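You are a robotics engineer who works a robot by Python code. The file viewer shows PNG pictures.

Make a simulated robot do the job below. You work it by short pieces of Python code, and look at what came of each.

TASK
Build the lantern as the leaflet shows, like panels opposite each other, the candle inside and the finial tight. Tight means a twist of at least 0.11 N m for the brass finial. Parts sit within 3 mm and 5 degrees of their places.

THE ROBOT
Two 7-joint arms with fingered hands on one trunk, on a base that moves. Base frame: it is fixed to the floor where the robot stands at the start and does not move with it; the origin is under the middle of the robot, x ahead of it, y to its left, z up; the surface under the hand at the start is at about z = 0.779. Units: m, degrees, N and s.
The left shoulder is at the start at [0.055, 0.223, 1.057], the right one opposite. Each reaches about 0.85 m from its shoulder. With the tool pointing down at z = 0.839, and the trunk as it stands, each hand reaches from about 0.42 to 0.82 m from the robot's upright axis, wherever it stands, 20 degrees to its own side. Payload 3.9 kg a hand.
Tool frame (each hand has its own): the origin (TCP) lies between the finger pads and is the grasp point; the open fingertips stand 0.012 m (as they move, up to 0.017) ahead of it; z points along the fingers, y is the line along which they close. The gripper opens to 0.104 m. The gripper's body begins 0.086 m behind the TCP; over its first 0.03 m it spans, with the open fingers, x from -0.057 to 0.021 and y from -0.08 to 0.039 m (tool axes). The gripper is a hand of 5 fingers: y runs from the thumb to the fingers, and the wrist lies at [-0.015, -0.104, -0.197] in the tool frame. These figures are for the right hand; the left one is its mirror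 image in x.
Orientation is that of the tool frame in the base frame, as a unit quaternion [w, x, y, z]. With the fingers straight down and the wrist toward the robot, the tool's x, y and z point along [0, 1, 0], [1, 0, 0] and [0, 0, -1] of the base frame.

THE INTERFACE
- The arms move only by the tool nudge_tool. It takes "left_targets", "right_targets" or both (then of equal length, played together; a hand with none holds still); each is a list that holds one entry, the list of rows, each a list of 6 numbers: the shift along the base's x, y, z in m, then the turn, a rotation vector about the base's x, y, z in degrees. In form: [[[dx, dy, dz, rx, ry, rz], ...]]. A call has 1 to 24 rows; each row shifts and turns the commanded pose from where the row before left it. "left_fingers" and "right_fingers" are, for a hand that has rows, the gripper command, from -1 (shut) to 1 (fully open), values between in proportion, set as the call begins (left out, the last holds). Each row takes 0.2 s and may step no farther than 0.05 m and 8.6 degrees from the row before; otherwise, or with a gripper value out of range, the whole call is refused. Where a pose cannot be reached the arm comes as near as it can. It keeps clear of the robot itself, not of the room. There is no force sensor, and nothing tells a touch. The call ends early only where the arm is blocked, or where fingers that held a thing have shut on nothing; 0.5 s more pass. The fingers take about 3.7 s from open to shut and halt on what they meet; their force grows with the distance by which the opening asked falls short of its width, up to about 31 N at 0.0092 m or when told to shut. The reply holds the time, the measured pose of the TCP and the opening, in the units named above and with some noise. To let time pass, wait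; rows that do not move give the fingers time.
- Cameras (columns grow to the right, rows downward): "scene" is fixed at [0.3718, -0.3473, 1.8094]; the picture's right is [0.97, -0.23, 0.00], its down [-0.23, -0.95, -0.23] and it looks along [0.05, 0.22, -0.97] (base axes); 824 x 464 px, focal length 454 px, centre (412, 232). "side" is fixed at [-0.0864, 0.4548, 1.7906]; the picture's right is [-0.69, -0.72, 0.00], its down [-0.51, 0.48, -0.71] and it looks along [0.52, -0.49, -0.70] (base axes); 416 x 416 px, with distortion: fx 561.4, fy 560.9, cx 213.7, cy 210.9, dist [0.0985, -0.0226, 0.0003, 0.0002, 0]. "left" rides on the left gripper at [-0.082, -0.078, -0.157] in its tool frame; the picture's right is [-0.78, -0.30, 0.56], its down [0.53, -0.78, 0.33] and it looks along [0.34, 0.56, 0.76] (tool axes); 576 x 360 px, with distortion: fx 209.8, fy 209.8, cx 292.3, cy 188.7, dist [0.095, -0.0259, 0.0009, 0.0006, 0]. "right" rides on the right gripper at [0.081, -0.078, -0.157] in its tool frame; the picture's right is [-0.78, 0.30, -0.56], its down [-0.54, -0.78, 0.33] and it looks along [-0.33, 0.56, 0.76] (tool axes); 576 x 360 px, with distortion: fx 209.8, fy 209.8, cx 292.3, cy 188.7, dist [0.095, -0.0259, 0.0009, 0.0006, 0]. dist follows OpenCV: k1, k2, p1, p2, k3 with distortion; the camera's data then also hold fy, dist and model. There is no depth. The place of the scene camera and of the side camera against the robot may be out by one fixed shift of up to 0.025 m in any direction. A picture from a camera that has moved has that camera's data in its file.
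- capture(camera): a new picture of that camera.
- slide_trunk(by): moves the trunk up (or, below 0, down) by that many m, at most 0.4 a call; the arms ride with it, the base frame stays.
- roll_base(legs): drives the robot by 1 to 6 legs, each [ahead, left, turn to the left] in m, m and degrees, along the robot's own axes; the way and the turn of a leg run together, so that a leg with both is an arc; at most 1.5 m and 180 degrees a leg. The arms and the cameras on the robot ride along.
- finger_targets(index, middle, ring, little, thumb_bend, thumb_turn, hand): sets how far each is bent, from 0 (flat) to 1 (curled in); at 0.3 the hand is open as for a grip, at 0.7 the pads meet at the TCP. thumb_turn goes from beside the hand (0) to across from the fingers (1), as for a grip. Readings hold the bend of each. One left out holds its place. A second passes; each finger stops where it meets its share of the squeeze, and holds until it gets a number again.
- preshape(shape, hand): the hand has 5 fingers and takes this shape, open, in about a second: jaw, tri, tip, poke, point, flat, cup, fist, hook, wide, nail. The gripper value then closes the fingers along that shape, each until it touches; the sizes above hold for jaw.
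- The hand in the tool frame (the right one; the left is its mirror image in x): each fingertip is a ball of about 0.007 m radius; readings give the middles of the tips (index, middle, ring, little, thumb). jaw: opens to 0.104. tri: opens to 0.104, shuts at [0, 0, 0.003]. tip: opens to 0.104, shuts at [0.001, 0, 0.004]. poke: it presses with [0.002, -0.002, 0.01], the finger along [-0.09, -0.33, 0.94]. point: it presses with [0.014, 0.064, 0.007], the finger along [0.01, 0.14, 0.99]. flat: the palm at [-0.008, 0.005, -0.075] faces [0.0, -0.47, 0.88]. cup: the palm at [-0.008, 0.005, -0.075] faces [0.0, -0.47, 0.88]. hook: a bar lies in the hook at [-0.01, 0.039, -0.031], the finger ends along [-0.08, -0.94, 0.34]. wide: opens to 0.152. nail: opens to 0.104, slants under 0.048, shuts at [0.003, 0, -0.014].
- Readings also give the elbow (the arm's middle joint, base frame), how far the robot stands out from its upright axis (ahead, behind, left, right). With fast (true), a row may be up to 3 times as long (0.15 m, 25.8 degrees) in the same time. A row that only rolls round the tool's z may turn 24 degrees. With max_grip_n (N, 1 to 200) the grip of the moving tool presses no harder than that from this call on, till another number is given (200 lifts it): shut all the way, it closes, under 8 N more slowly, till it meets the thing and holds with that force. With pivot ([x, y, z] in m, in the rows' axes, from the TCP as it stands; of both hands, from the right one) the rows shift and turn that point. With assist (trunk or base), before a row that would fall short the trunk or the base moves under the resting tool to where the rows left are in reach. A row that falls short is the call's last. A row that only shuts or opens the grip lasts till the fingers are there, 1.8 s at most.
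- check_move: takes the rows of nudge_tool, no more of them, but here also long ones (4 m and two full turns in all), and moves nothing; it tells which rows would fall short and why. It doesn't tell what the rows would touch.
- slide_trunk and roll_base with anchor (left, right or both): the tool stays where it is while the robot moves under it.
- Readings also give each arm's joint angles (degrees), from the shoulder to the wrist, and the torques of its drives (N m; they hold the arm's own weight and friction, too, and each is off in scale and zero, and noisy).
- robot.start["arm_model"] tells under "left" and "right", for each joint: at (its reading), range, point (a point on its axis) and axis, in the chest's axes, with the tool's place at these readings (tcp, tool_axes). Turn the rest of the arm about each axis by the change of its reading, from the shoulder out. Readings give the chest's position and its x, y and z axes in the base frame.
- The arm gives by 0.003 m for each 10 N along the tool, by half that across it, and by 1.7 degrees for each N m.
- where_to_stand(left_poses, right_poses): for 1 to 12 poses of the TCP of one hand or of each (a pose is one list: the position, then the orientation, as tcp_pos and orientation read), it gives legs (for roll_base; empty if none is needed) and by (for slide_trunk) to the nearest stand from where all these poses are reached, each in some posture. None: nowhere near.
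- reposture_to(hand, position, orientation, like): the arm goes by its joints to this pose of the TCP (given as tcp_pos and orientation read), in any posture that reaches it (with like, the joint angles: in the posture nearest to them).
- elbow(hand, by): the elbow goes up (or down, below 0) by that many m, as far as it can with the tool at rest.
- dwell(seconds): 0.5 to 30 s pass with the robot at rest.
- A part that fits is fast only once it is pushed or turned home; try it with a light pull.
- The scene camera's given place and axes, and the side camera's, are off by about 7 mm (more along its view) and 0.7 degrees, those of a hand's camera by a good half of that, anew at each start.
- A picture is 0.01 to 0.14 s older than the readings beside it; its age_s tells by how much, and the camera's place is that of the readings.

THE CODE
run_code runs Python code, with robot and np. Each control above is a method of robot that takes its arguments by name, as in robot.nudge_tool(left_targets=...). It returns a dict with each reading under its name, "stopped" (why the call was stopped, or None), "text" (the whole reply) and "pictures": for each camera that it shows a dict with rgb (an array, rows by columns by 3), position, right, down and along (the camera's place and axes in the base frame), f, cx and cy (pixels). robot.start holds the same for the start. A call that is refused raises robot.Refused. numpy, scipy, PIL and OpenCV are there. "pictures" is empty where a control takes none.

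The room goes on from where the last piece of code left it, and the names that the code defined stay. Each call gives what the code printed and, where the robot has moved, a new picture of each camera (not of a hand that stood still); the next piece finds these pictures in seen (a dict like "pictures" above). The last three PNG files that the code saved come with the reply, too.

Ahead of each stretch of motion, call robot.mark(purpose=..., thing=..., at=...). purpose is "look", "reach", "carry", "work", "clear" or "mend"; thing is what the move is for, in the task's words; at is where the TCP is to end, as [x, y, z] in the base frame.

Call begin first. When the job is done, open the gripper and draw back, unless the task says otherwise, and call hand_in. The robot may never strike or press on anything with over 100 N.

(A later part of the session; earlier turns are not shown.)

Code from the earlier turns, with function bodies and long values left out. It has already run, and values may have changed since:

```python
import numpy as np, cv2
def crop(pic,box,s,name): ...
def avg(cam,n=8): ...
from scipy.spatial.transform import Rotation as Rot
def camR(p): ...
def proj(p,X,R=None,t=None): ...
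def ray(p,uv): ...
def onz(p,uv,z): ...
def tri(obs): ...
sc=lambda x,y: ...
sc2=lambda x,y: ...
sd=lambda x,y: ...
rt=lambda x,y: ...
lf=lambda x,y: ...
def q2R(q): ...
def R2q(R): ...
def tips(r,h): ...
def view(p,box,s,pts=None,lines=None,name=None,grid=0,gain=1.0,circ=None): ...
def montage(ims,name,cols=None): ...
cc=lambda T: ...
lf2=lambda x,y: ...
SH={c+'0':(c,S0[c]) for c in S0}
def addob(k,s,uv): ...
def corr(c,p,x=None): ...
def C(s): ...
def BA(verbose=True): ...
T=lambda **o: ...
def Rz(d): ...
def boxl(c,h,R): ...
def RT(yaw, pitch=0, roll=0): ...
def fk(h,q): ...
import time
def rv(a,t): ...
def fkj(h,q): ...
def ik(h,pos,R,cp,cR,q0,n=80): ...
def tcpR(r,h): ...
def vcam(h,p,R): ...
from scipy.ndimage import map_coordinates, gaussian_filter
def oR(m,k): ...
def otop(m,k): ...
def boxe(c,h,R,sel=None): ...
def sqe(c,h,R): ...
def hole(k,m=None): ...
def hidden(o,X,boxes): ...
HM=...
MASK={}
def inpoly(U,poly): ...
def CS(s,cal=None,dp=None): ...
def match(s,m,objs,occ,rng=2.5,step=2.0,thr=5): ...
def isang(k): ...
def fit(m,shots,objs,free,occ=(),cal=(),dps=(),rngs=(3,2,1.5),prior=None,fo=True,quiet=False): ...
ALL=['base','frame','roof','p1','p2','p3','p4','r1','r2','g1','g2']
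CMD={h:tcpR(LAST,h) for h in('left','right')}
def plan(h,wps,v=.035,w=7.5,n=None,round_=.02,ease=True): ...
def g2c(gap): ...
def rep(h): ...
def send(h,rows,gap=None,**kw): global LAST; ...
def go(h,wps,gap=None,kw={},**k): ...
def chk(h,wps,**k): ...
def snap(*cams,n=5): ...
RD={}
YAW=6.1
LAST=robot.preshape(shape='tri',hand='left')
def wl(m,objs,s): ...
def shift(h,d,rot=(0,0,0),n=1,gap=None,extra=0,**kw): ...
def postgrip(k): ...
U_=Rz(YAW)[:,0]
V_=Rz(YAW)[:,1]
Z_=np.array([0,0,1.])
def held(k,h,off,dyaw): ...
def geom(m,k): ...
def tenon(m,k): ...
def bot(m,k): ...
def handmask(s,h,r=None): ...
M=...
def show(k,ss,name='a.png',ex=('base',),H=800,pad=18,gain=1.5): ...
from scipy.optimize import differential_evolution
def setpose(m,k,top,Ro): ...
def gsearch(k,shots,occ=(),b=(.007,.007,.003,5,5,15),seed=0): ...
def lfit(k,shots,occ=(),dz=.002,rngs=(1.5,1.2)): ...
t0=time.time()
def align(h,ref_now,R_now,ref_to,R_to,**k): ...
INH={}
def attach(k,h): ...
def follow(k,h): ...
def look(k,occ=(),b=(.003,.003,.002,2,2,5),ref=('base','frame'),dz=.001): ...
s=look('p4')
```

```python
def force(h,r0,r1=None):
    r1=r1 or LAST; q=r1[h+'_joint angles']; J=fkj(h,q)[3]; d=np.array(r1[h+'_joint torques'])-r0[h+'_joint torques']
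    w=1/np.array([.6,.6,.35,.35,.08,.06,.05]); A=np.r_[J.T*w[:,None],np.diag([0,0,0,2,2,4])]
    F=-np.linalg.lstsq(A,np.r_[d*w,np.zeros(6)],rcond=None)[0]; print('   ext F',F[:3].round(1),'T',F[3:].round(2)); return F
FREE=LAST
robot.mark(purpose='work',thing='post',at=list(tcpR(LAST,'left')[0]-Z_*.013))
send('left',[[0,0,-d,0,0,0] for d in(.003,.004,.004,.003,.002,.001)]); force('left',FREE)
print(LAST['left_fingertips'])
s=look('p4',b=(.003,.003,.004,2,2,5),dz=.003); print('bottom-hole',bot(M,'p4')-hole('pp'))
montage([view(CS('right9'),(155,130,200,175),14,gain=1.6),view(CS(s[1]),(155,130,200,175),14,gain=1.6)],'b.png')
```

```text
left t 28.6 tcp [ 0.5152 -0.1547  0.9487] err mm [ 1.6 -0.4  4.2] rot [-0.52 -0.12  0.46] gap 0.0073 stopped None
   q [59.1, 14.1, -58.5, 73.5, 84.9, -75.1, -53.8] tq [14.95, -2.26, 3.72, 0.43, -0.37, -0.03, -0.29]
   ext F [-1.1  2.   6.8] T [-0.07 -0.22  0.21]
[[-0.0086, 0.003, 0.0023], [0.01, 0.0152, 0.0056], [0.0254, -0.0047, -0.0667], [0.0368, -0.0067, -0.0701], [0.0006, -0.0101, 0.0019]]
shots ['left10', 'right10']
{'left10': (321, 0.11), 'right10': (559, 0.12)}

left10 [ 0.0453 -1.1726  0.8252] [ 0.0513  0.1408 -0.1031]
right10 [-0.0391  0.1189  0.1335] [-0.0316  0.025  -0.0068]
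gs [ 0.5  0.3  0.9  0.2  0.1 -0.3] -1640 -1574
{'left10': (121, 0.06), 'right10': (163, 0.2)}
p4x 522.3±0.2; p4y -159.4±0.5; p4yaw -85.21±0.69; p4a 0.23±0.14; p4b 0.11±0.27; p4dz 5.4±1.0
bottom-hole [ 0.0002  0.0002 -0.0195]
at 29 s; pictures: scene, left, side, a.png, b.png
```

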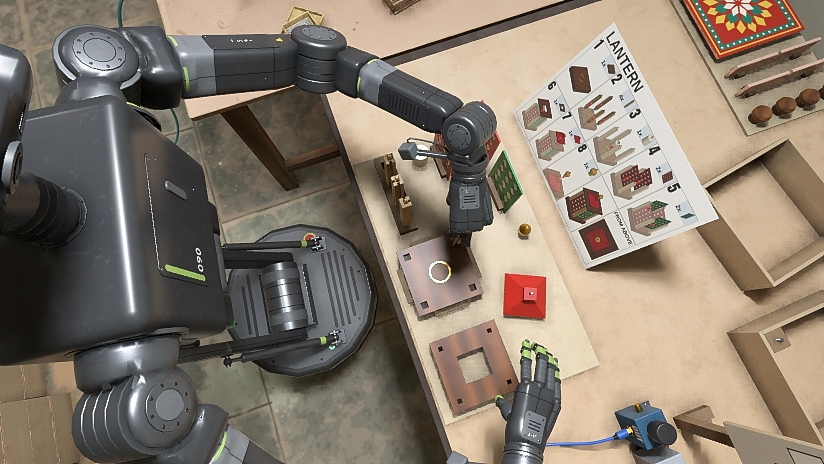

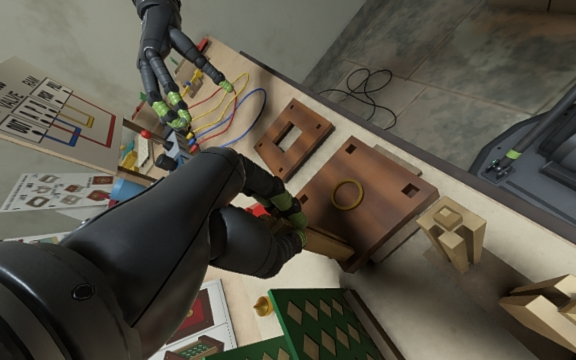

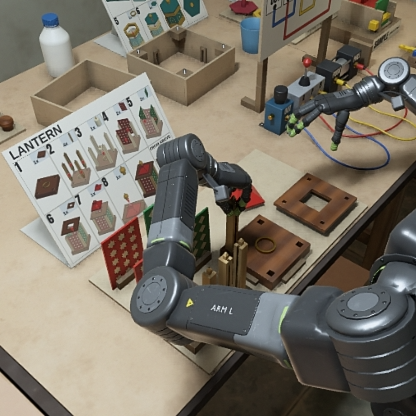

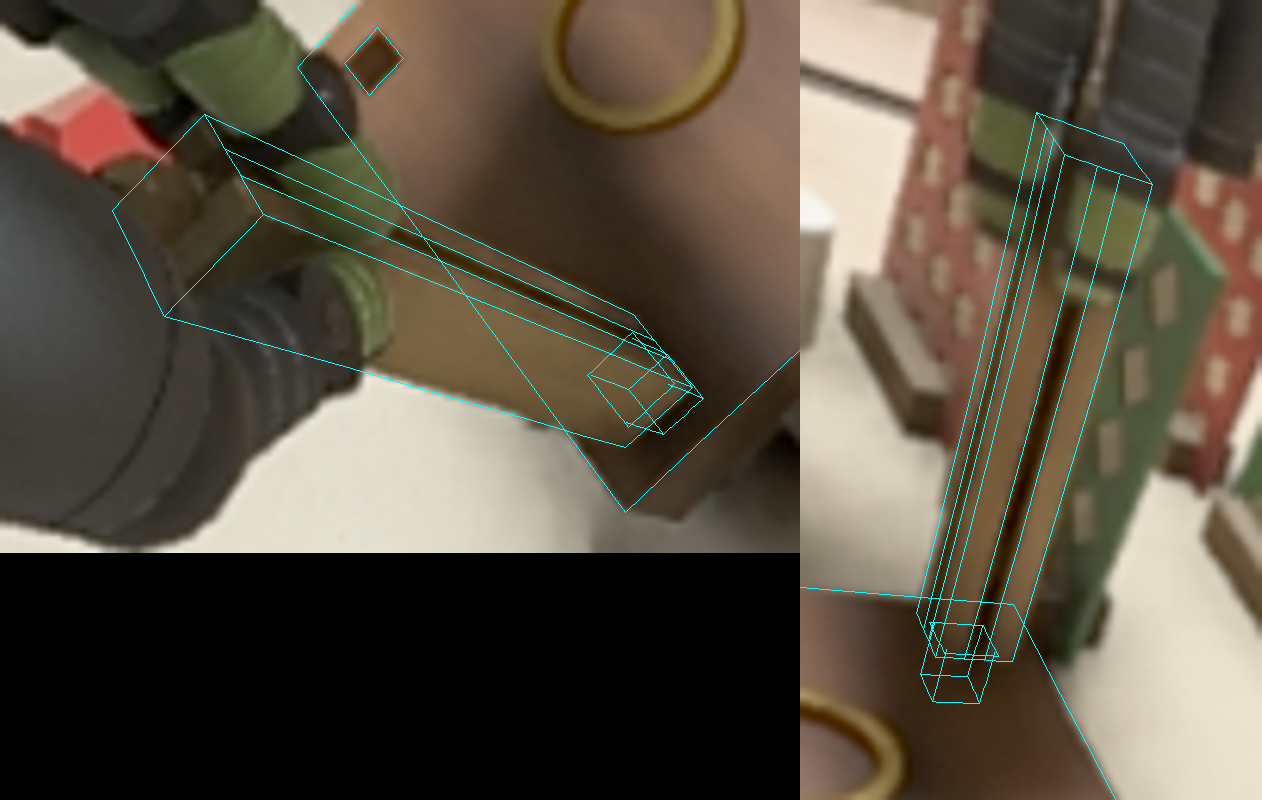

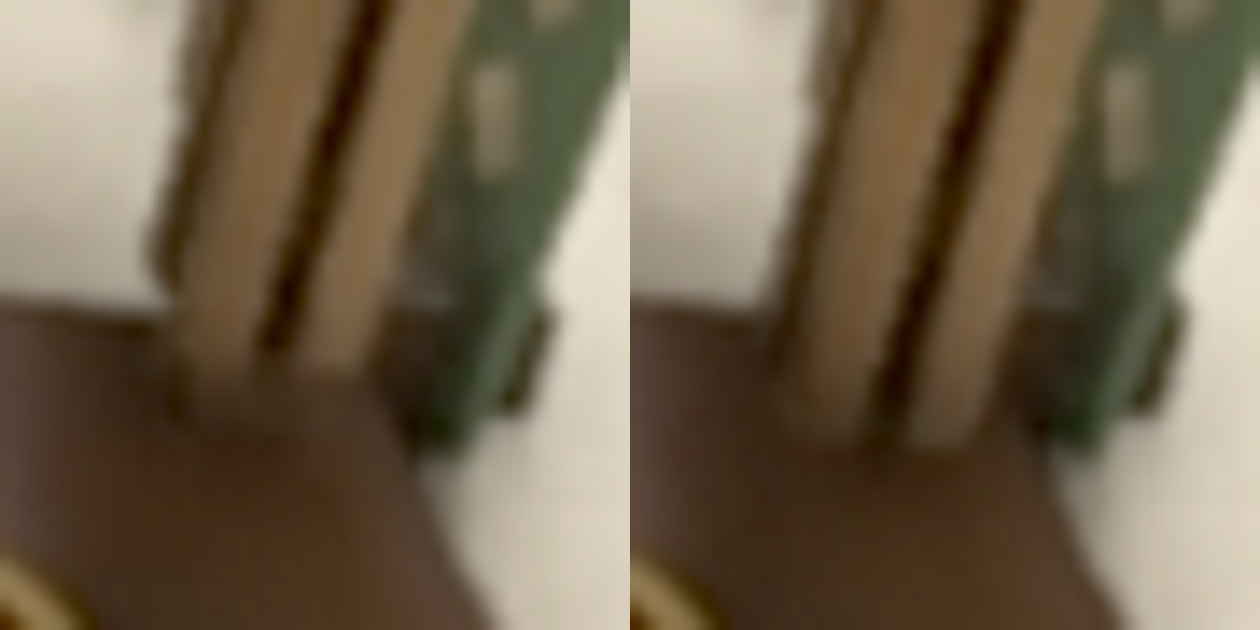

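```python
send('left',[[0,0,-.002,0,0,0]]*2); force('left',FREE); print(LAST['left_fingertips'])
send('left',[[0,0,d,0,0,0] for d in(.004,.004,.002,.0015)]); force('left',FREE); print(LAST['left_fingertips'])
s=look('p4',b=(.003,.003,.004,2,2,5),dz=.003); print('bottom-hole',bot(M,'p4')-hole('pp'))
montage([view(CS('right10'),(155,130,215,225),10,gain=1.6),view(CS(s[1]),(155,130,215,225),10,gain=1.6)],'b.png')
```

```text
left t 29.5 tcp [ 0.5167 -0.1557  0.9483] err mm [ 3.1 -1.4  7.8] rot [-0.64 -0.23  0.46] gap 0.0078 stopped None
   q [59.4, 14.3, -59.6, 73.1, 85.8, -74.0, -54.2] tq [12.25, -0.97, 1.15, -0.42, -0.93, -0.42, -0.24]
   ext F [-0.2  2.2 13. ] T [-0.11 -0.12  0.05]
[[-0.0086, 0.003, 0.0023], [0.01, 0.0152, 0.0056], [0.0254, -0.0047, -0.0667], [0.0368, -0.0067, -0.0701], [0.0006, -0.0101, 0.0019]]
left t 30.8 tcp [ 0.5161 -0.1548  0.9499] err mm [ 2.5 -0.5 -2.1] rot [-0.38  0.21  0.45] gap 0.0075 stopped None
   q [59.6, 14.6, -59.5, 74.0, 85.7, -74.7, -53.3] tq [19.65, -2.03, 6.84, 2.07, 0.52, 0.11, -0.19]
   ext F [-0.1 -1.1 -3.5] T [ 0.09 -0.25  0.22]
[[-0.0086, 0.003, 0.0023], [0.01, 0.0152, 0.0056], [0.0254, -0.0047, -0.0667], [0.0368, -0.0067, -0.0701], [0.0006, -0.0101, 0.0019]]
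shots ['left11', 'right11']
{'left11': (319, 0.09), 'right11': (563, 0.12)}

left11 [ 0.1333 -1.4295  0.7408] [ 0.0986  0.1526 -0.2154]
right11 [-0.1065 -0.0596  0.1884] [-0.0658  0.0185 -0.0126]
gs [-1.9  0.3  0.9 -0.1 -0.6  0. ] -1659 -1512
{'left11': (120, 0.08), 'right11': (161, 0.19)}
p4x 521.5±0.2; p4y -159.2±0.5; p4yaw -85.24±0.67; p4a 0.54±0.14; p4b 0.02±0.27; p4dz 7.0±1.1
bottom-hole [ 0.0003  0.0003 -0.0179]
at 31 s; pictures: scene, side, a.png, b.png
```

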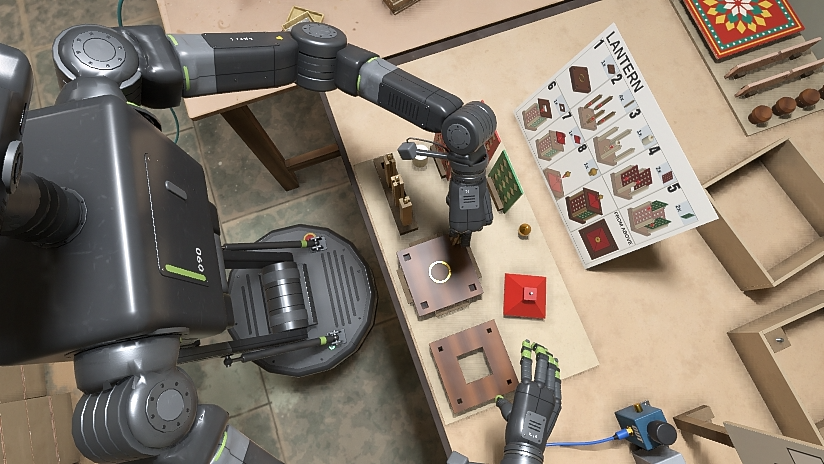

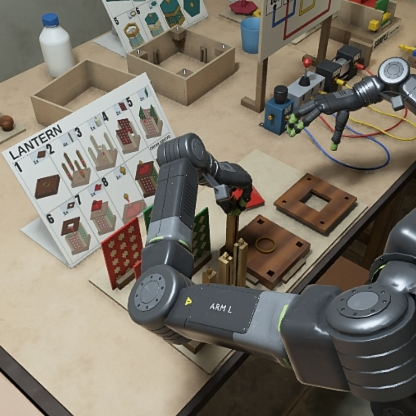

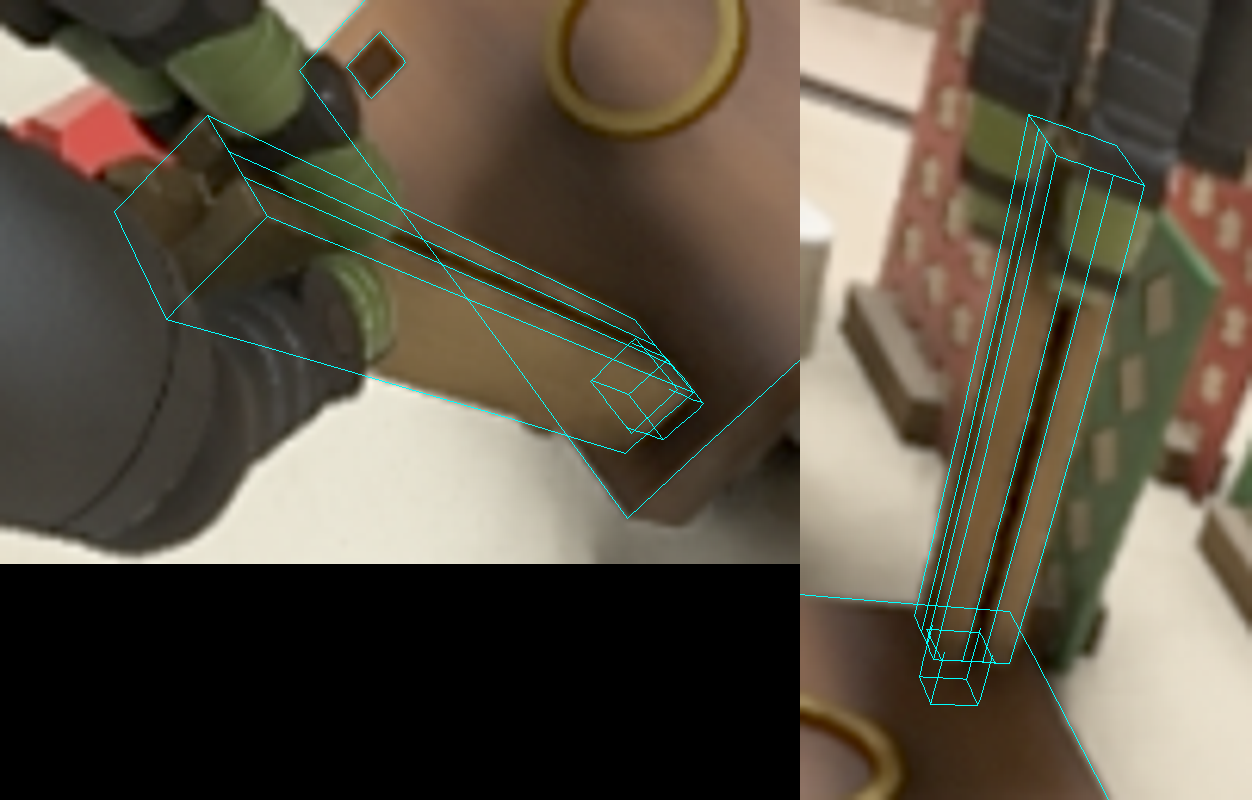

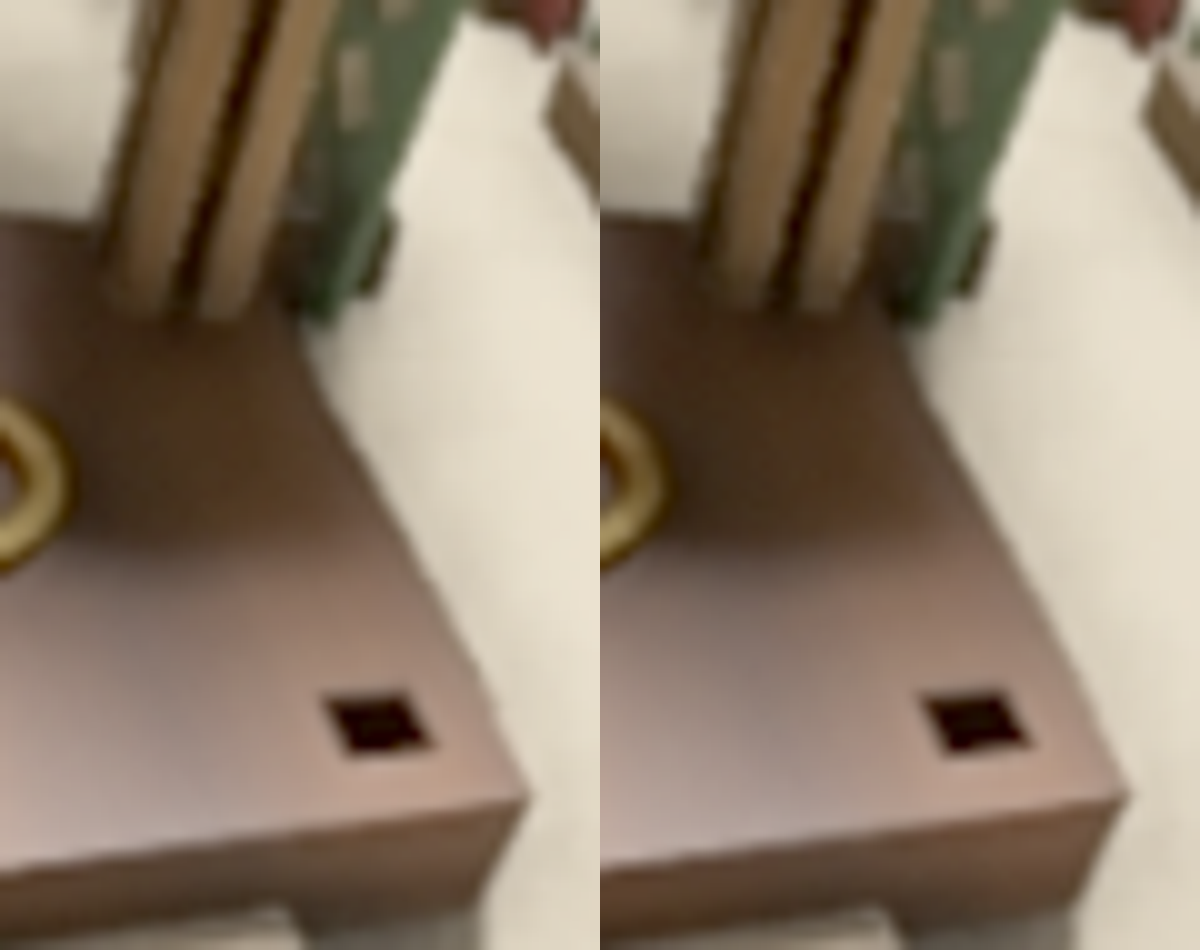

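```python
robot.mark(purpose='clear',thing='post',at=list(tcpR(LAST,'left')[0]+Z_*.06))
send('left',[[0,0,-.003,0,0,0],[0]*6,[0]*6,[0]*6],gap=.048)
CMD['left']=(CMD['left'][0]+[.0022,0,0],CMD['left'][1])
Rl=RT(YAW,0,-25); GC=np.array([-.0008,-.001,.003])
def postgrip(k,R,d=.021): return otop(M,k)-oR(M,k)[:,2]*d-R@GC
g=postgrip('p3',Rl); p0=CMD['left'][0].copy(); Rc=CMD['left'][1]
robot.mark(purpose='reach',thing='post',at=list(g))
wps=[(p0+Z_*.075,Rc),(g+Z_*.085,Rl),(g+Z_*.052,Rl)]
chk('left',wps)
go('left',wps,v=.03,round_=.025)
s=snap('left','right','scene','side')
setpose(M,'p4',hole('pp')+Z_*M['plen'],Rz(YAW-90)); M['p4bot']=0
view(CS(s[0]),(250,0,576,330),4,lines=wl(M,ALL,s[0]),circ=cc(tips(LAST,'left')),name='a.png')
```

```text
left t 32.1 tcp [ 0.5162 -0.1553  0.9494] err mm [ 2.6 -1.   0.4] rot [-0.38  0.09  0.34] gap 0.0449 stopped None
   q [59.4, 14.5, -59.6, 73.7, 85.7, -74.5, -53.6] tq [18.02, -1.65, 5.8, 1.41, 0.11, 0.05, -0.18]
20 every row is in reach
left fingertips at the last pose, as now bent (base frame): [[0.451, 0.002, 0.997], [0.452, 0.019, 0.989], [0.408, 0.055, 1.04], [0.405, 0.067, 1.04], [0.389, 0.004, 0.994]]
left t 37.2 tcp [0.4187 0.0072 0.9984] err mm [-1.  -1.3  1.8] rot [ 0.05 -0.13  0.41] gap 0.0483 stopped None
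   q [29.2, 50.1, -41.3, 137.1, 33.3, -77.7, 78.2] tq [10.87, 3.49, 4.6, 1.03, -0.99, 0.13, -0.26]
shots ['left12', 'right12', 'scene12', 'side12']
at 37 s; pictures: scene, left, side, a.png
```

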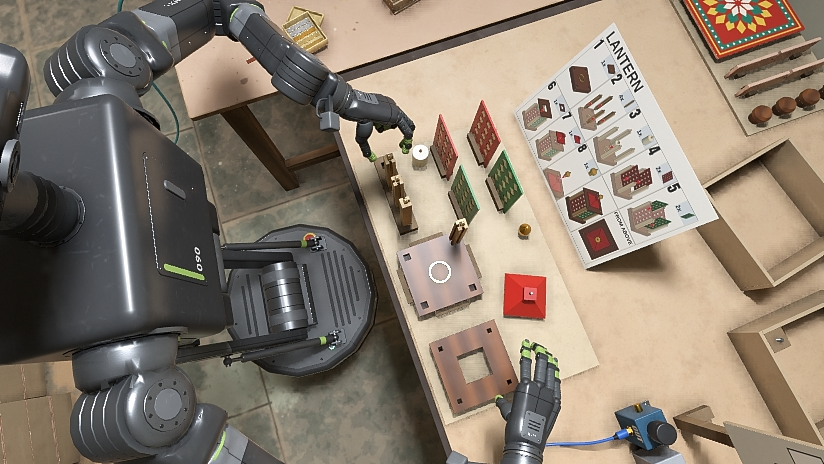

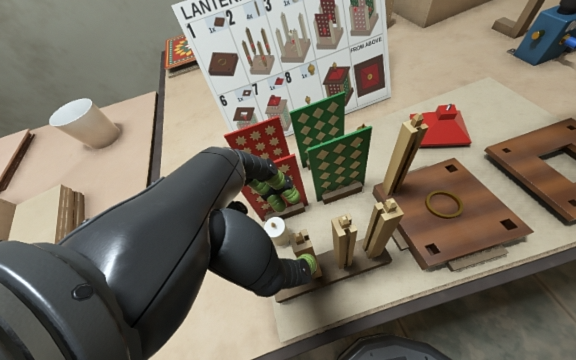

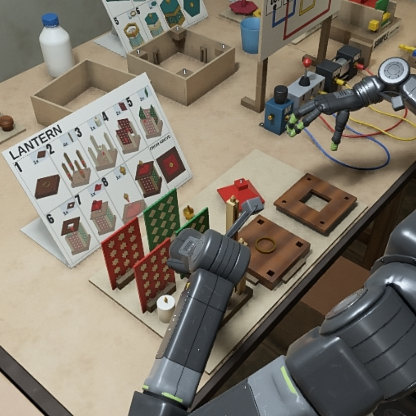

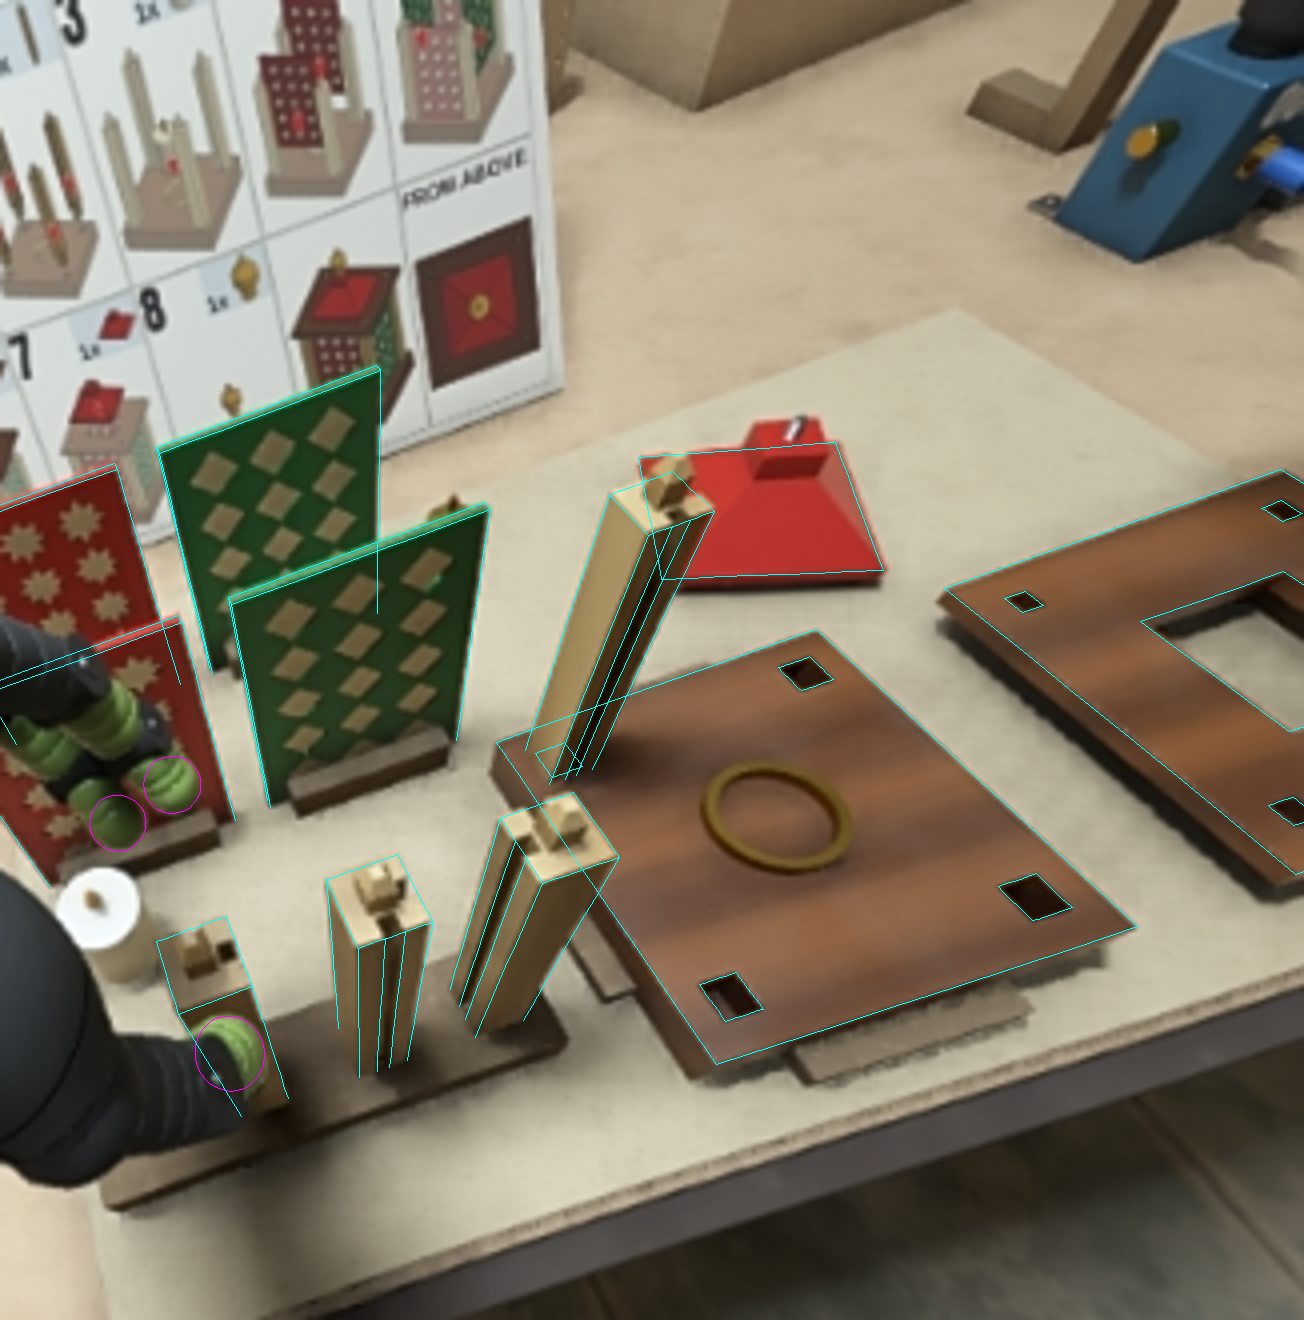

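```python
OPENL=MASK['left3']; MASK['left12']=OPENL
GC=np.array([-.0005,-.001,.003]); g=postgrip('p3',Rl)
go('left',[(g,Rl)],v=.02)
e=g-tcpR(LAST,'left')[0]; print(e)
shift('left',e*[1,1,0] if np.abs(e[:2]).max()>.0008 else np.zeros(3),gap=0.0,extra=5,max_grip_n=22)
print(LAST['left_fingertips'],LAST['left_bend'])
s=snap('left')
view(CS(s[0]),(250,170,400,320),6,lines=wl(M,['p3'],s[0]),circ=cc(tips(LAST,'left')),name='a.png',gain=1.5)
attach('p3','left'); print(INH['p3'])
```

```text
left t 38.7 tcp [0.4194 0.0085 0.945 ] err mm [-0.3  0.2  0.3] rot [ 0.15 -0.22  0.34] gap 0.0483 stopped None
   q [22.2, 49.7, -43.8, 132.8, 25.6, -69.6, 77.3] tq [10.17, 3.79, 4.97, 2.12, -1.01, 0.13, -0.18]
[ 0.0003 -0.0002 -0.0003]
left t 41.7 tcp [0.4191 0.0079 0.9442] err mm [-0.6 -0.4 -0.5] rot [ 0.15 -0.22  0.34] gap 0.0118 stopped None
   q [22.0, 49.8, -43.8, 132.8, 25.5, -69.4, 77.4] tq [10.27, 4.28, 4.9, 2.21, -1.04, 0.25, -0.21]
[[-0.0097, 0.011, 0.005], [0.008, 0.0121, 0.0036], [0.0248, -0.0052, -0.0649], [0.0376, -0.0053, -0.0698], [-0.0003, -0.0178, 0.0028]] [0.67, 0.67, 1.0, 1.0, 0.62, 1.0]
shots ['left13']
(array([-0.0094, -0.0005, -0.0166]), array([[-0.0078,  0.9047, -0.4259],
       [ 1.    ,  0.0056, -0.0062],
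       [-0.0032, -0.426 , -0.9047]]))
at 42 s; pictures: scene, left, side, a.png
```

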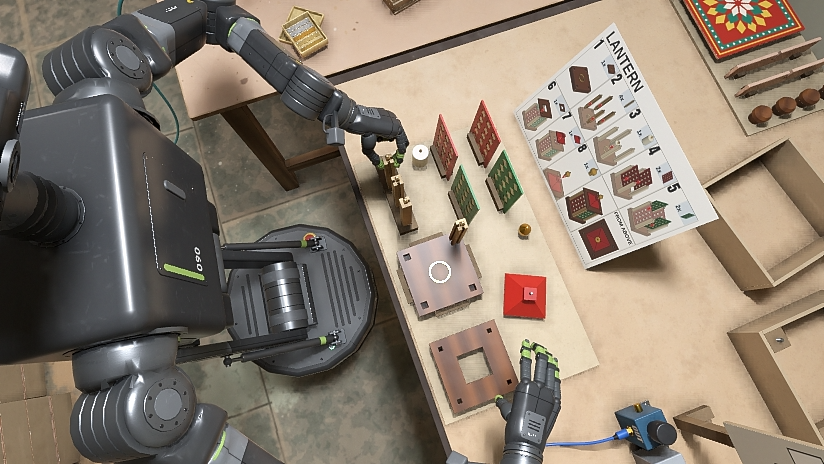

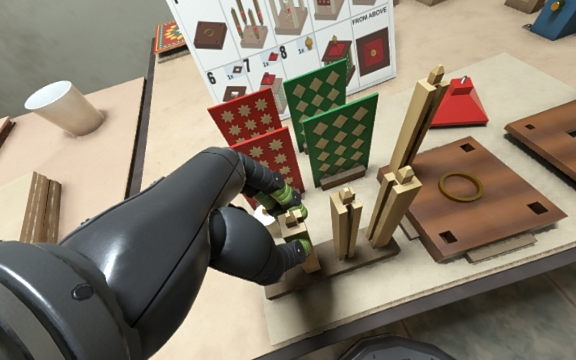

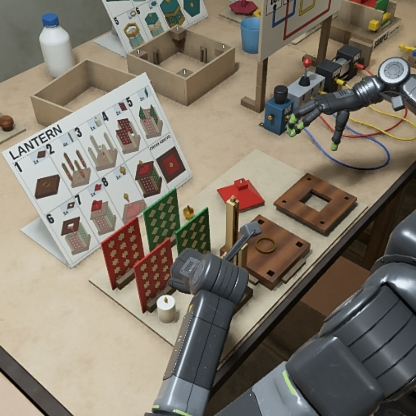

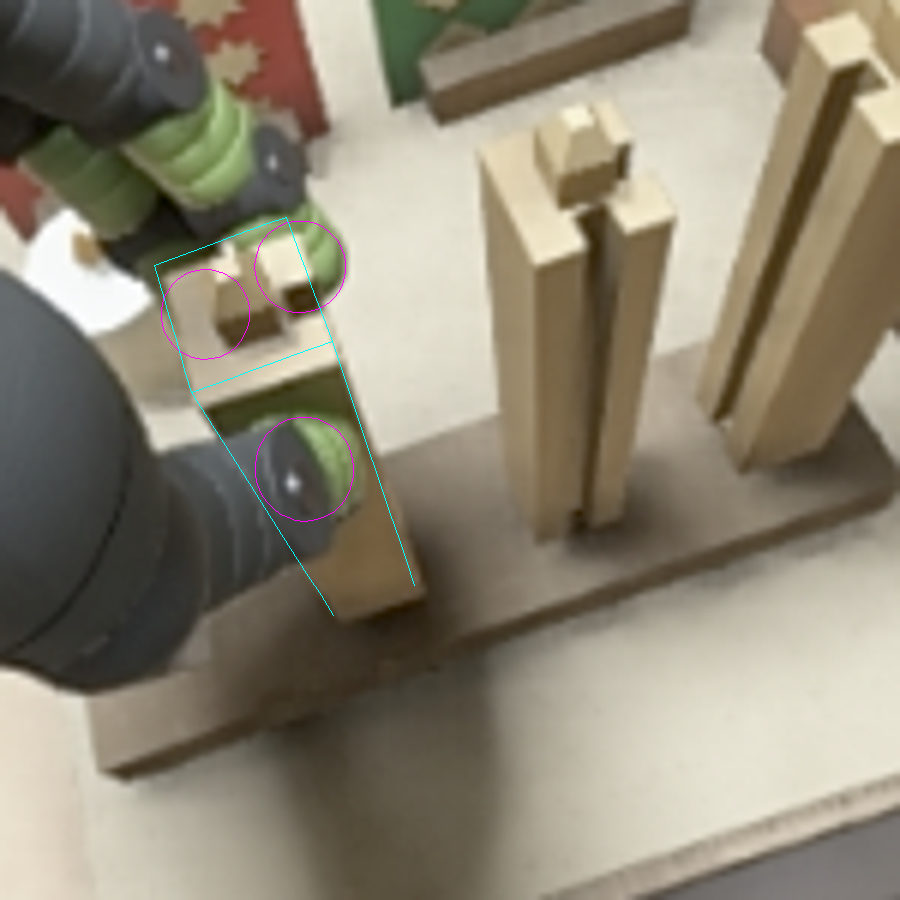

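```python
def tw_(s,h,P_):
    p,R=tcpR(RD[int(''.join(c for c in s if c.isdigit()))],h); return p+np.array(P_)@R.T
def hview(s,h='left',circ=None,H=620,ctr=(0.02,-0.01,-.06),rad=.09):
    c=tw_(s,h,ctr); cam=CS(s); u=proj(cam,c)[0]; r=int(cam['f']*rad/((c-cam['position'])@cam['along']))
    box=(int(u[0])-r,int(u[1])-r,int(u[0])+r,int(u[1])+r)
    ft=RD[int(''.join(c for c in s if c.isdigit()))][h+'_fingertips']
    cs=[(tw_(s,h,a),.007) for a in ft]+[(tw_(s,h,a),b) for a,b in (circ or [])]
    return view(cam,box,H/(2*r),circ=cs,grid=10,gain=1.9)
montage([hview(s) for s in['side3','side12','right6','right8','scene3','scene6']],'a.png',3)
montage([hview(s,'right',ctr=(-.01,-.02,-.07),rad=.12,H=800) for s in['left6','left8']],'b.png')
```

```text
at 42 s; pictures: a.png, b.png
```

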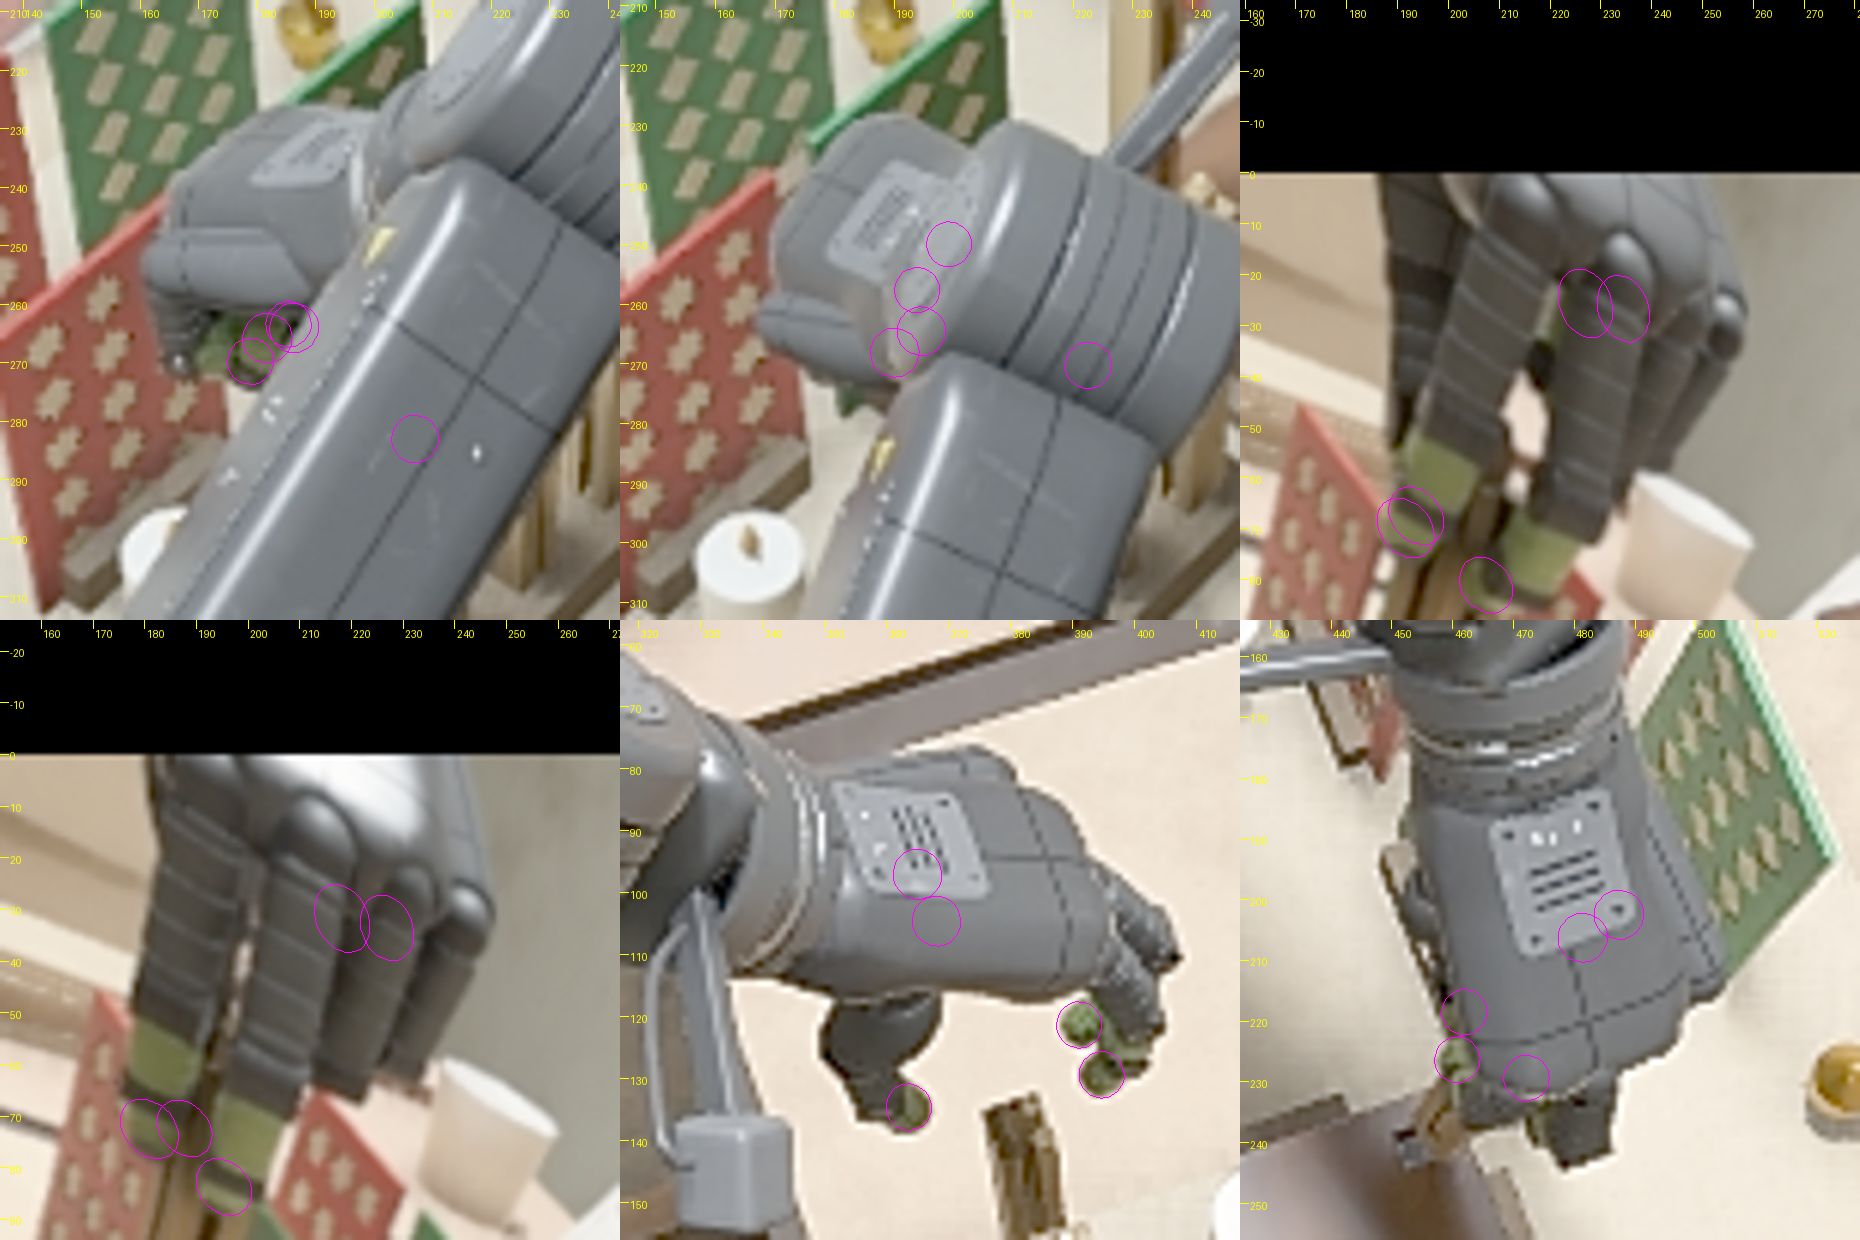

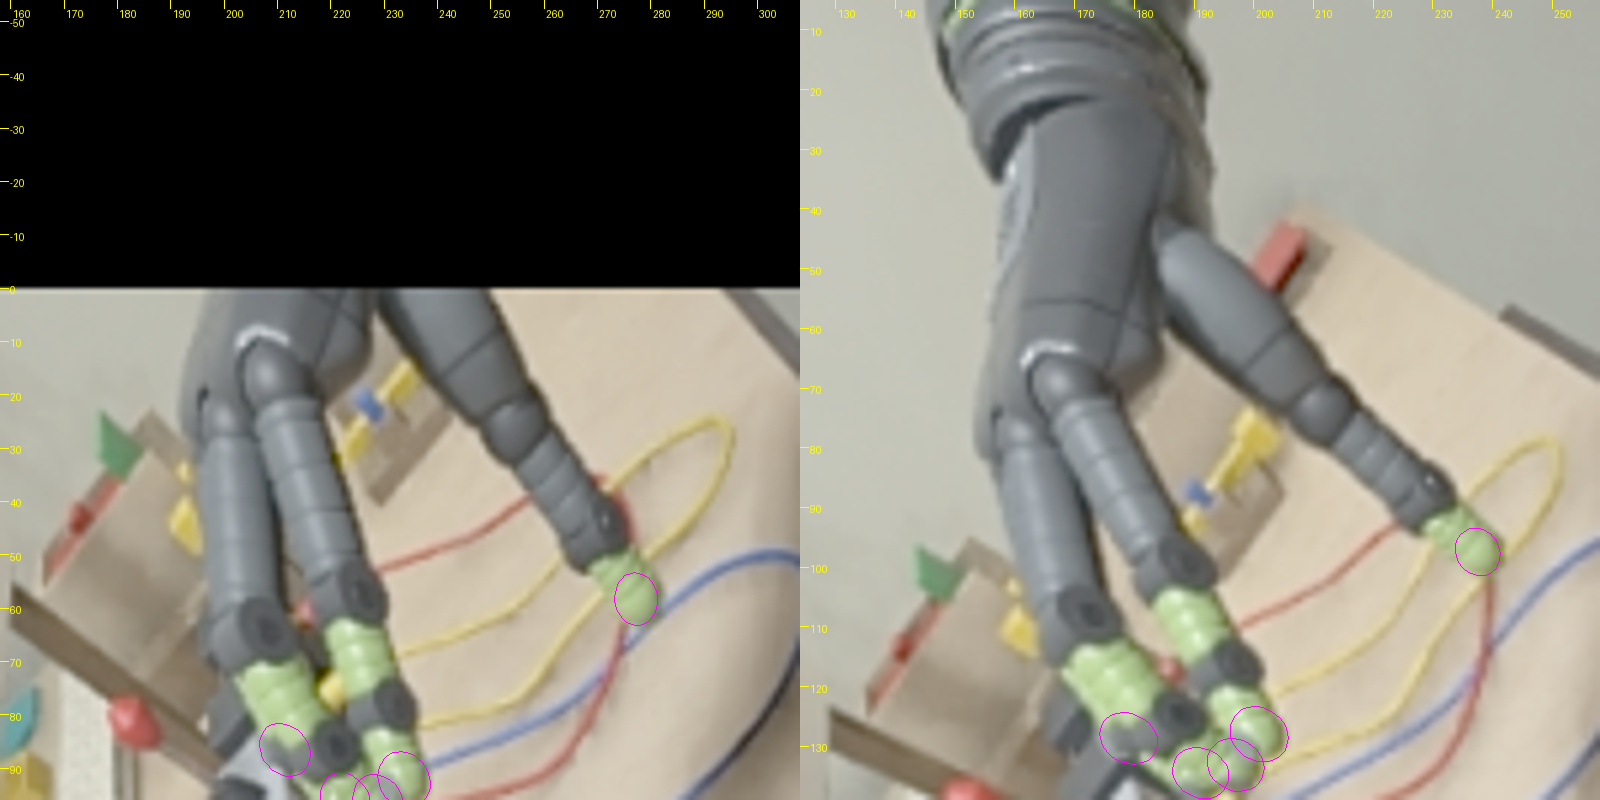

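```python
RD[2]=RD[3]
def ttri(h,**o):
    obs=[]
    for s,uv in o.items():
        p,R=tcpR(RD[int(''.join(c for c in s if c.isdigit()))],h); c=dict(CS(s)); c['position']=R.T@(c['position']-p)
        for a in('right','down','along'): c[a]=R.T@c[a]
        obs.append((c,np.array(uv)))
    return tri(obs)
print('lit mcp',ttri('left',right8=(242,31),right6=(253.9,30),side3=(164.2,255.2),scene6=(498,211)))
print('lit pip',ttri('left',right8=(230.3,61.4),right6=(240.7,55),side3=(167.1,270.2)))
l6=lambda x,y:(158+x/5.333,-54+y/5.333); l8=lambda x,y:(124+(x-800)/5.97,5+y/5.97)
s2=lambda x,y:(485+x/8,330+y/8); d2=lambda x,y:(275+(x-720)/8,85+y/8)
print('idx mcp',ttri('right',left6=l6(275,375),left8=l8(1058,380),scene2=s2(333,410),side2=d2(1085,185)))
print('idx pip',ttri('right',left6=l6(345,597),left8=l8(1172,567),scene2=s2(328,245),side2=d2(955,290)))
print('mid mcp',ttri('right',left6=l6(225,415),left8=l8(1020,425),scene2=s2(440,435),side2=d2(1052,148)))
print('mid pip',ttri('right',left6=l6(250,632),left8=l8(1075,620),scene2=s2(458,215),side2=d2(905,240)))
print('th base',ttri('right',left8=l8(1185,255),side2=d2(1270,215)))
print('th mcp',ttri('right',left6=l6(517,428),left8=l8(1322,408),side2=d2(1225,365)))
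print('th ip',ttri('right',left6=l6(592,530),left8=l8(1425,498),side2=d2(1205,440)))
print('hand base',ttri('right',left8=l8(1090,110),side2=d2(1340,60),scene2=(526,440)))
```

```text
lit mcp (array([ 0.0487,  0.0172, -0.082 ]), [array([-0.7,  1.7]), array([-1.1, -1.3]), array([ 0.8, -0.9]), array([ 2.3, -0.2])])
lit pip (array([ 0.0474,  0.0143, -0.0441]), [array([ 0.9, -0.1]), array([0.5, 1.4]), array([ 1.2, -0.6])])
idx mcp (array([ 0.0131,  0.0315, -0.0812]), [array([-1.2,  0.4]), array([0.7, 0.3]), array([-0.8,  0.2]), array([ 0. , -0.2])])
idx pip (array([ 0.0107,  0.0464, -0.0382]), [array([-0.6,  0.4]), array([-0.9,  0.7]), array([-0.4, -0.2]), array([1. , 0.5])])
mid mcp (array([-0.0072,  0.0358, -0.0825]), [array([-0.5,  0.7]), array([0.1, 0.9]), array([-1.2,  0.1]), array([ 0.3, -0.5])])
mid pip (array([-0.0078,  0.0641, -0.0427]), [array([0.6, 0.7]), array([0.3, 0.1]), array([-1.1,  0.4]), array([-0.5, -1. ])])
th base (array([ 0.0188, -0.0222, -0.0926]), [array([-0.7,  0.1]), array([0.2, 0.4])])
th mcp (array([ 0.0148, -0.0333, -0.0489]), [array([ 0.7, -0. ]), array([ 1.4, -0. ]), array([-0.7, -1.3])])
th ip (array([ 0.0047, -0.0502, -0.0197]), [array([0.3, 0.5]), array([-0.4, -0.3]), array([0.1, 0.1])])
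hand base (array([-0.0019, -0.0341, -0.1337]), [array([-6.5,  4.1]), array([2.6, 1.7]), array([-3.7, -0.2])])
at 42 s; pictures: none, as the robot has not moved
```

```python
def tcp_for(k,top,Ro):
    R=Ro@INH[k][1].T; return top-R@INH[k][0],R
INH['p3']=(INH['p3'][0]+[0,-.002,0],Rl.T@Rz(YAW))
p0=CMD['left'][0].copy()
tgt,Rt=tcp_for('p3',hole('mp')+Z_*(M['plen']+M['tl']+.012),Rz(YAW))
robot.mark(purpose='carry',thing='post',at=list(tgt-Z_*.032))
wps=[(p0+Z_*.045,Rl),(p0+Z_*.066+U_*.042-V_*.012,Rl),(tgt+U_*.066+V_*.04+Z_*.028,Rl),(tgt+Z_*.02,Rt),(tgt,Rt)]
go('left',wps,v=.025,round_=.018)
print(LAST['left_fingertips']); M['p3bot']=1
s=look('p3',occ=['p4','p1'],b=(.006,.006,.002,4,4,20)); print('bottom-hole',bot(M,'p3')-hole('mp'))
```

```text
left t 45.5 tcp [ 0.4147 -0.17    0.9816] err mm [ 0.7 -0.6  0.5] rot [ 0.14 -0.07  0.31] gap 0.0117 stopped None
   q [38.7, 16.9, -61.9, 125.0, 12.2, -94.4, 87.1] tq [12.53, -2.29, 4.1, 2.3, -1.11, 0.16, -0.2]
[[-0.0097, 0.011, 0.005], [0.0082, 0.0114, 0.0042], [0.0261, -0.0043, -0.0648], [0.0367, -0.0056, -0.0717], [-0.0014, -0.0179, 0.003]]
shots ['left14', 'right14']
{'left14': (455, 0.13), 'right14': (556, 0.11)}

left14 [ 1.1949 -0.0579  1.1748] [-0.0775 -0.1358 -0.1722]
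right14 [ 0.2076  0.201  -0.1808] [-0.0268 -0.0154 -0.0638]
gs [-1.6 -0.6 -1.4 -0.2 -0.2 -1.6] -1292 -850
{'left14': (31, 0.1), 'right14': (183, 0.17)}
p3x 411.1±0.2; p3y -172.2±0.4; p3yaw 6.50±0.35; p3a 0.04±0.28; p3b -0.06±0.10; p3dz 36.3±0.6
bottom-hole [-0.0004 -0.0009  0.0114]
at 46 s; pictures: scene, left, side, a.png
```

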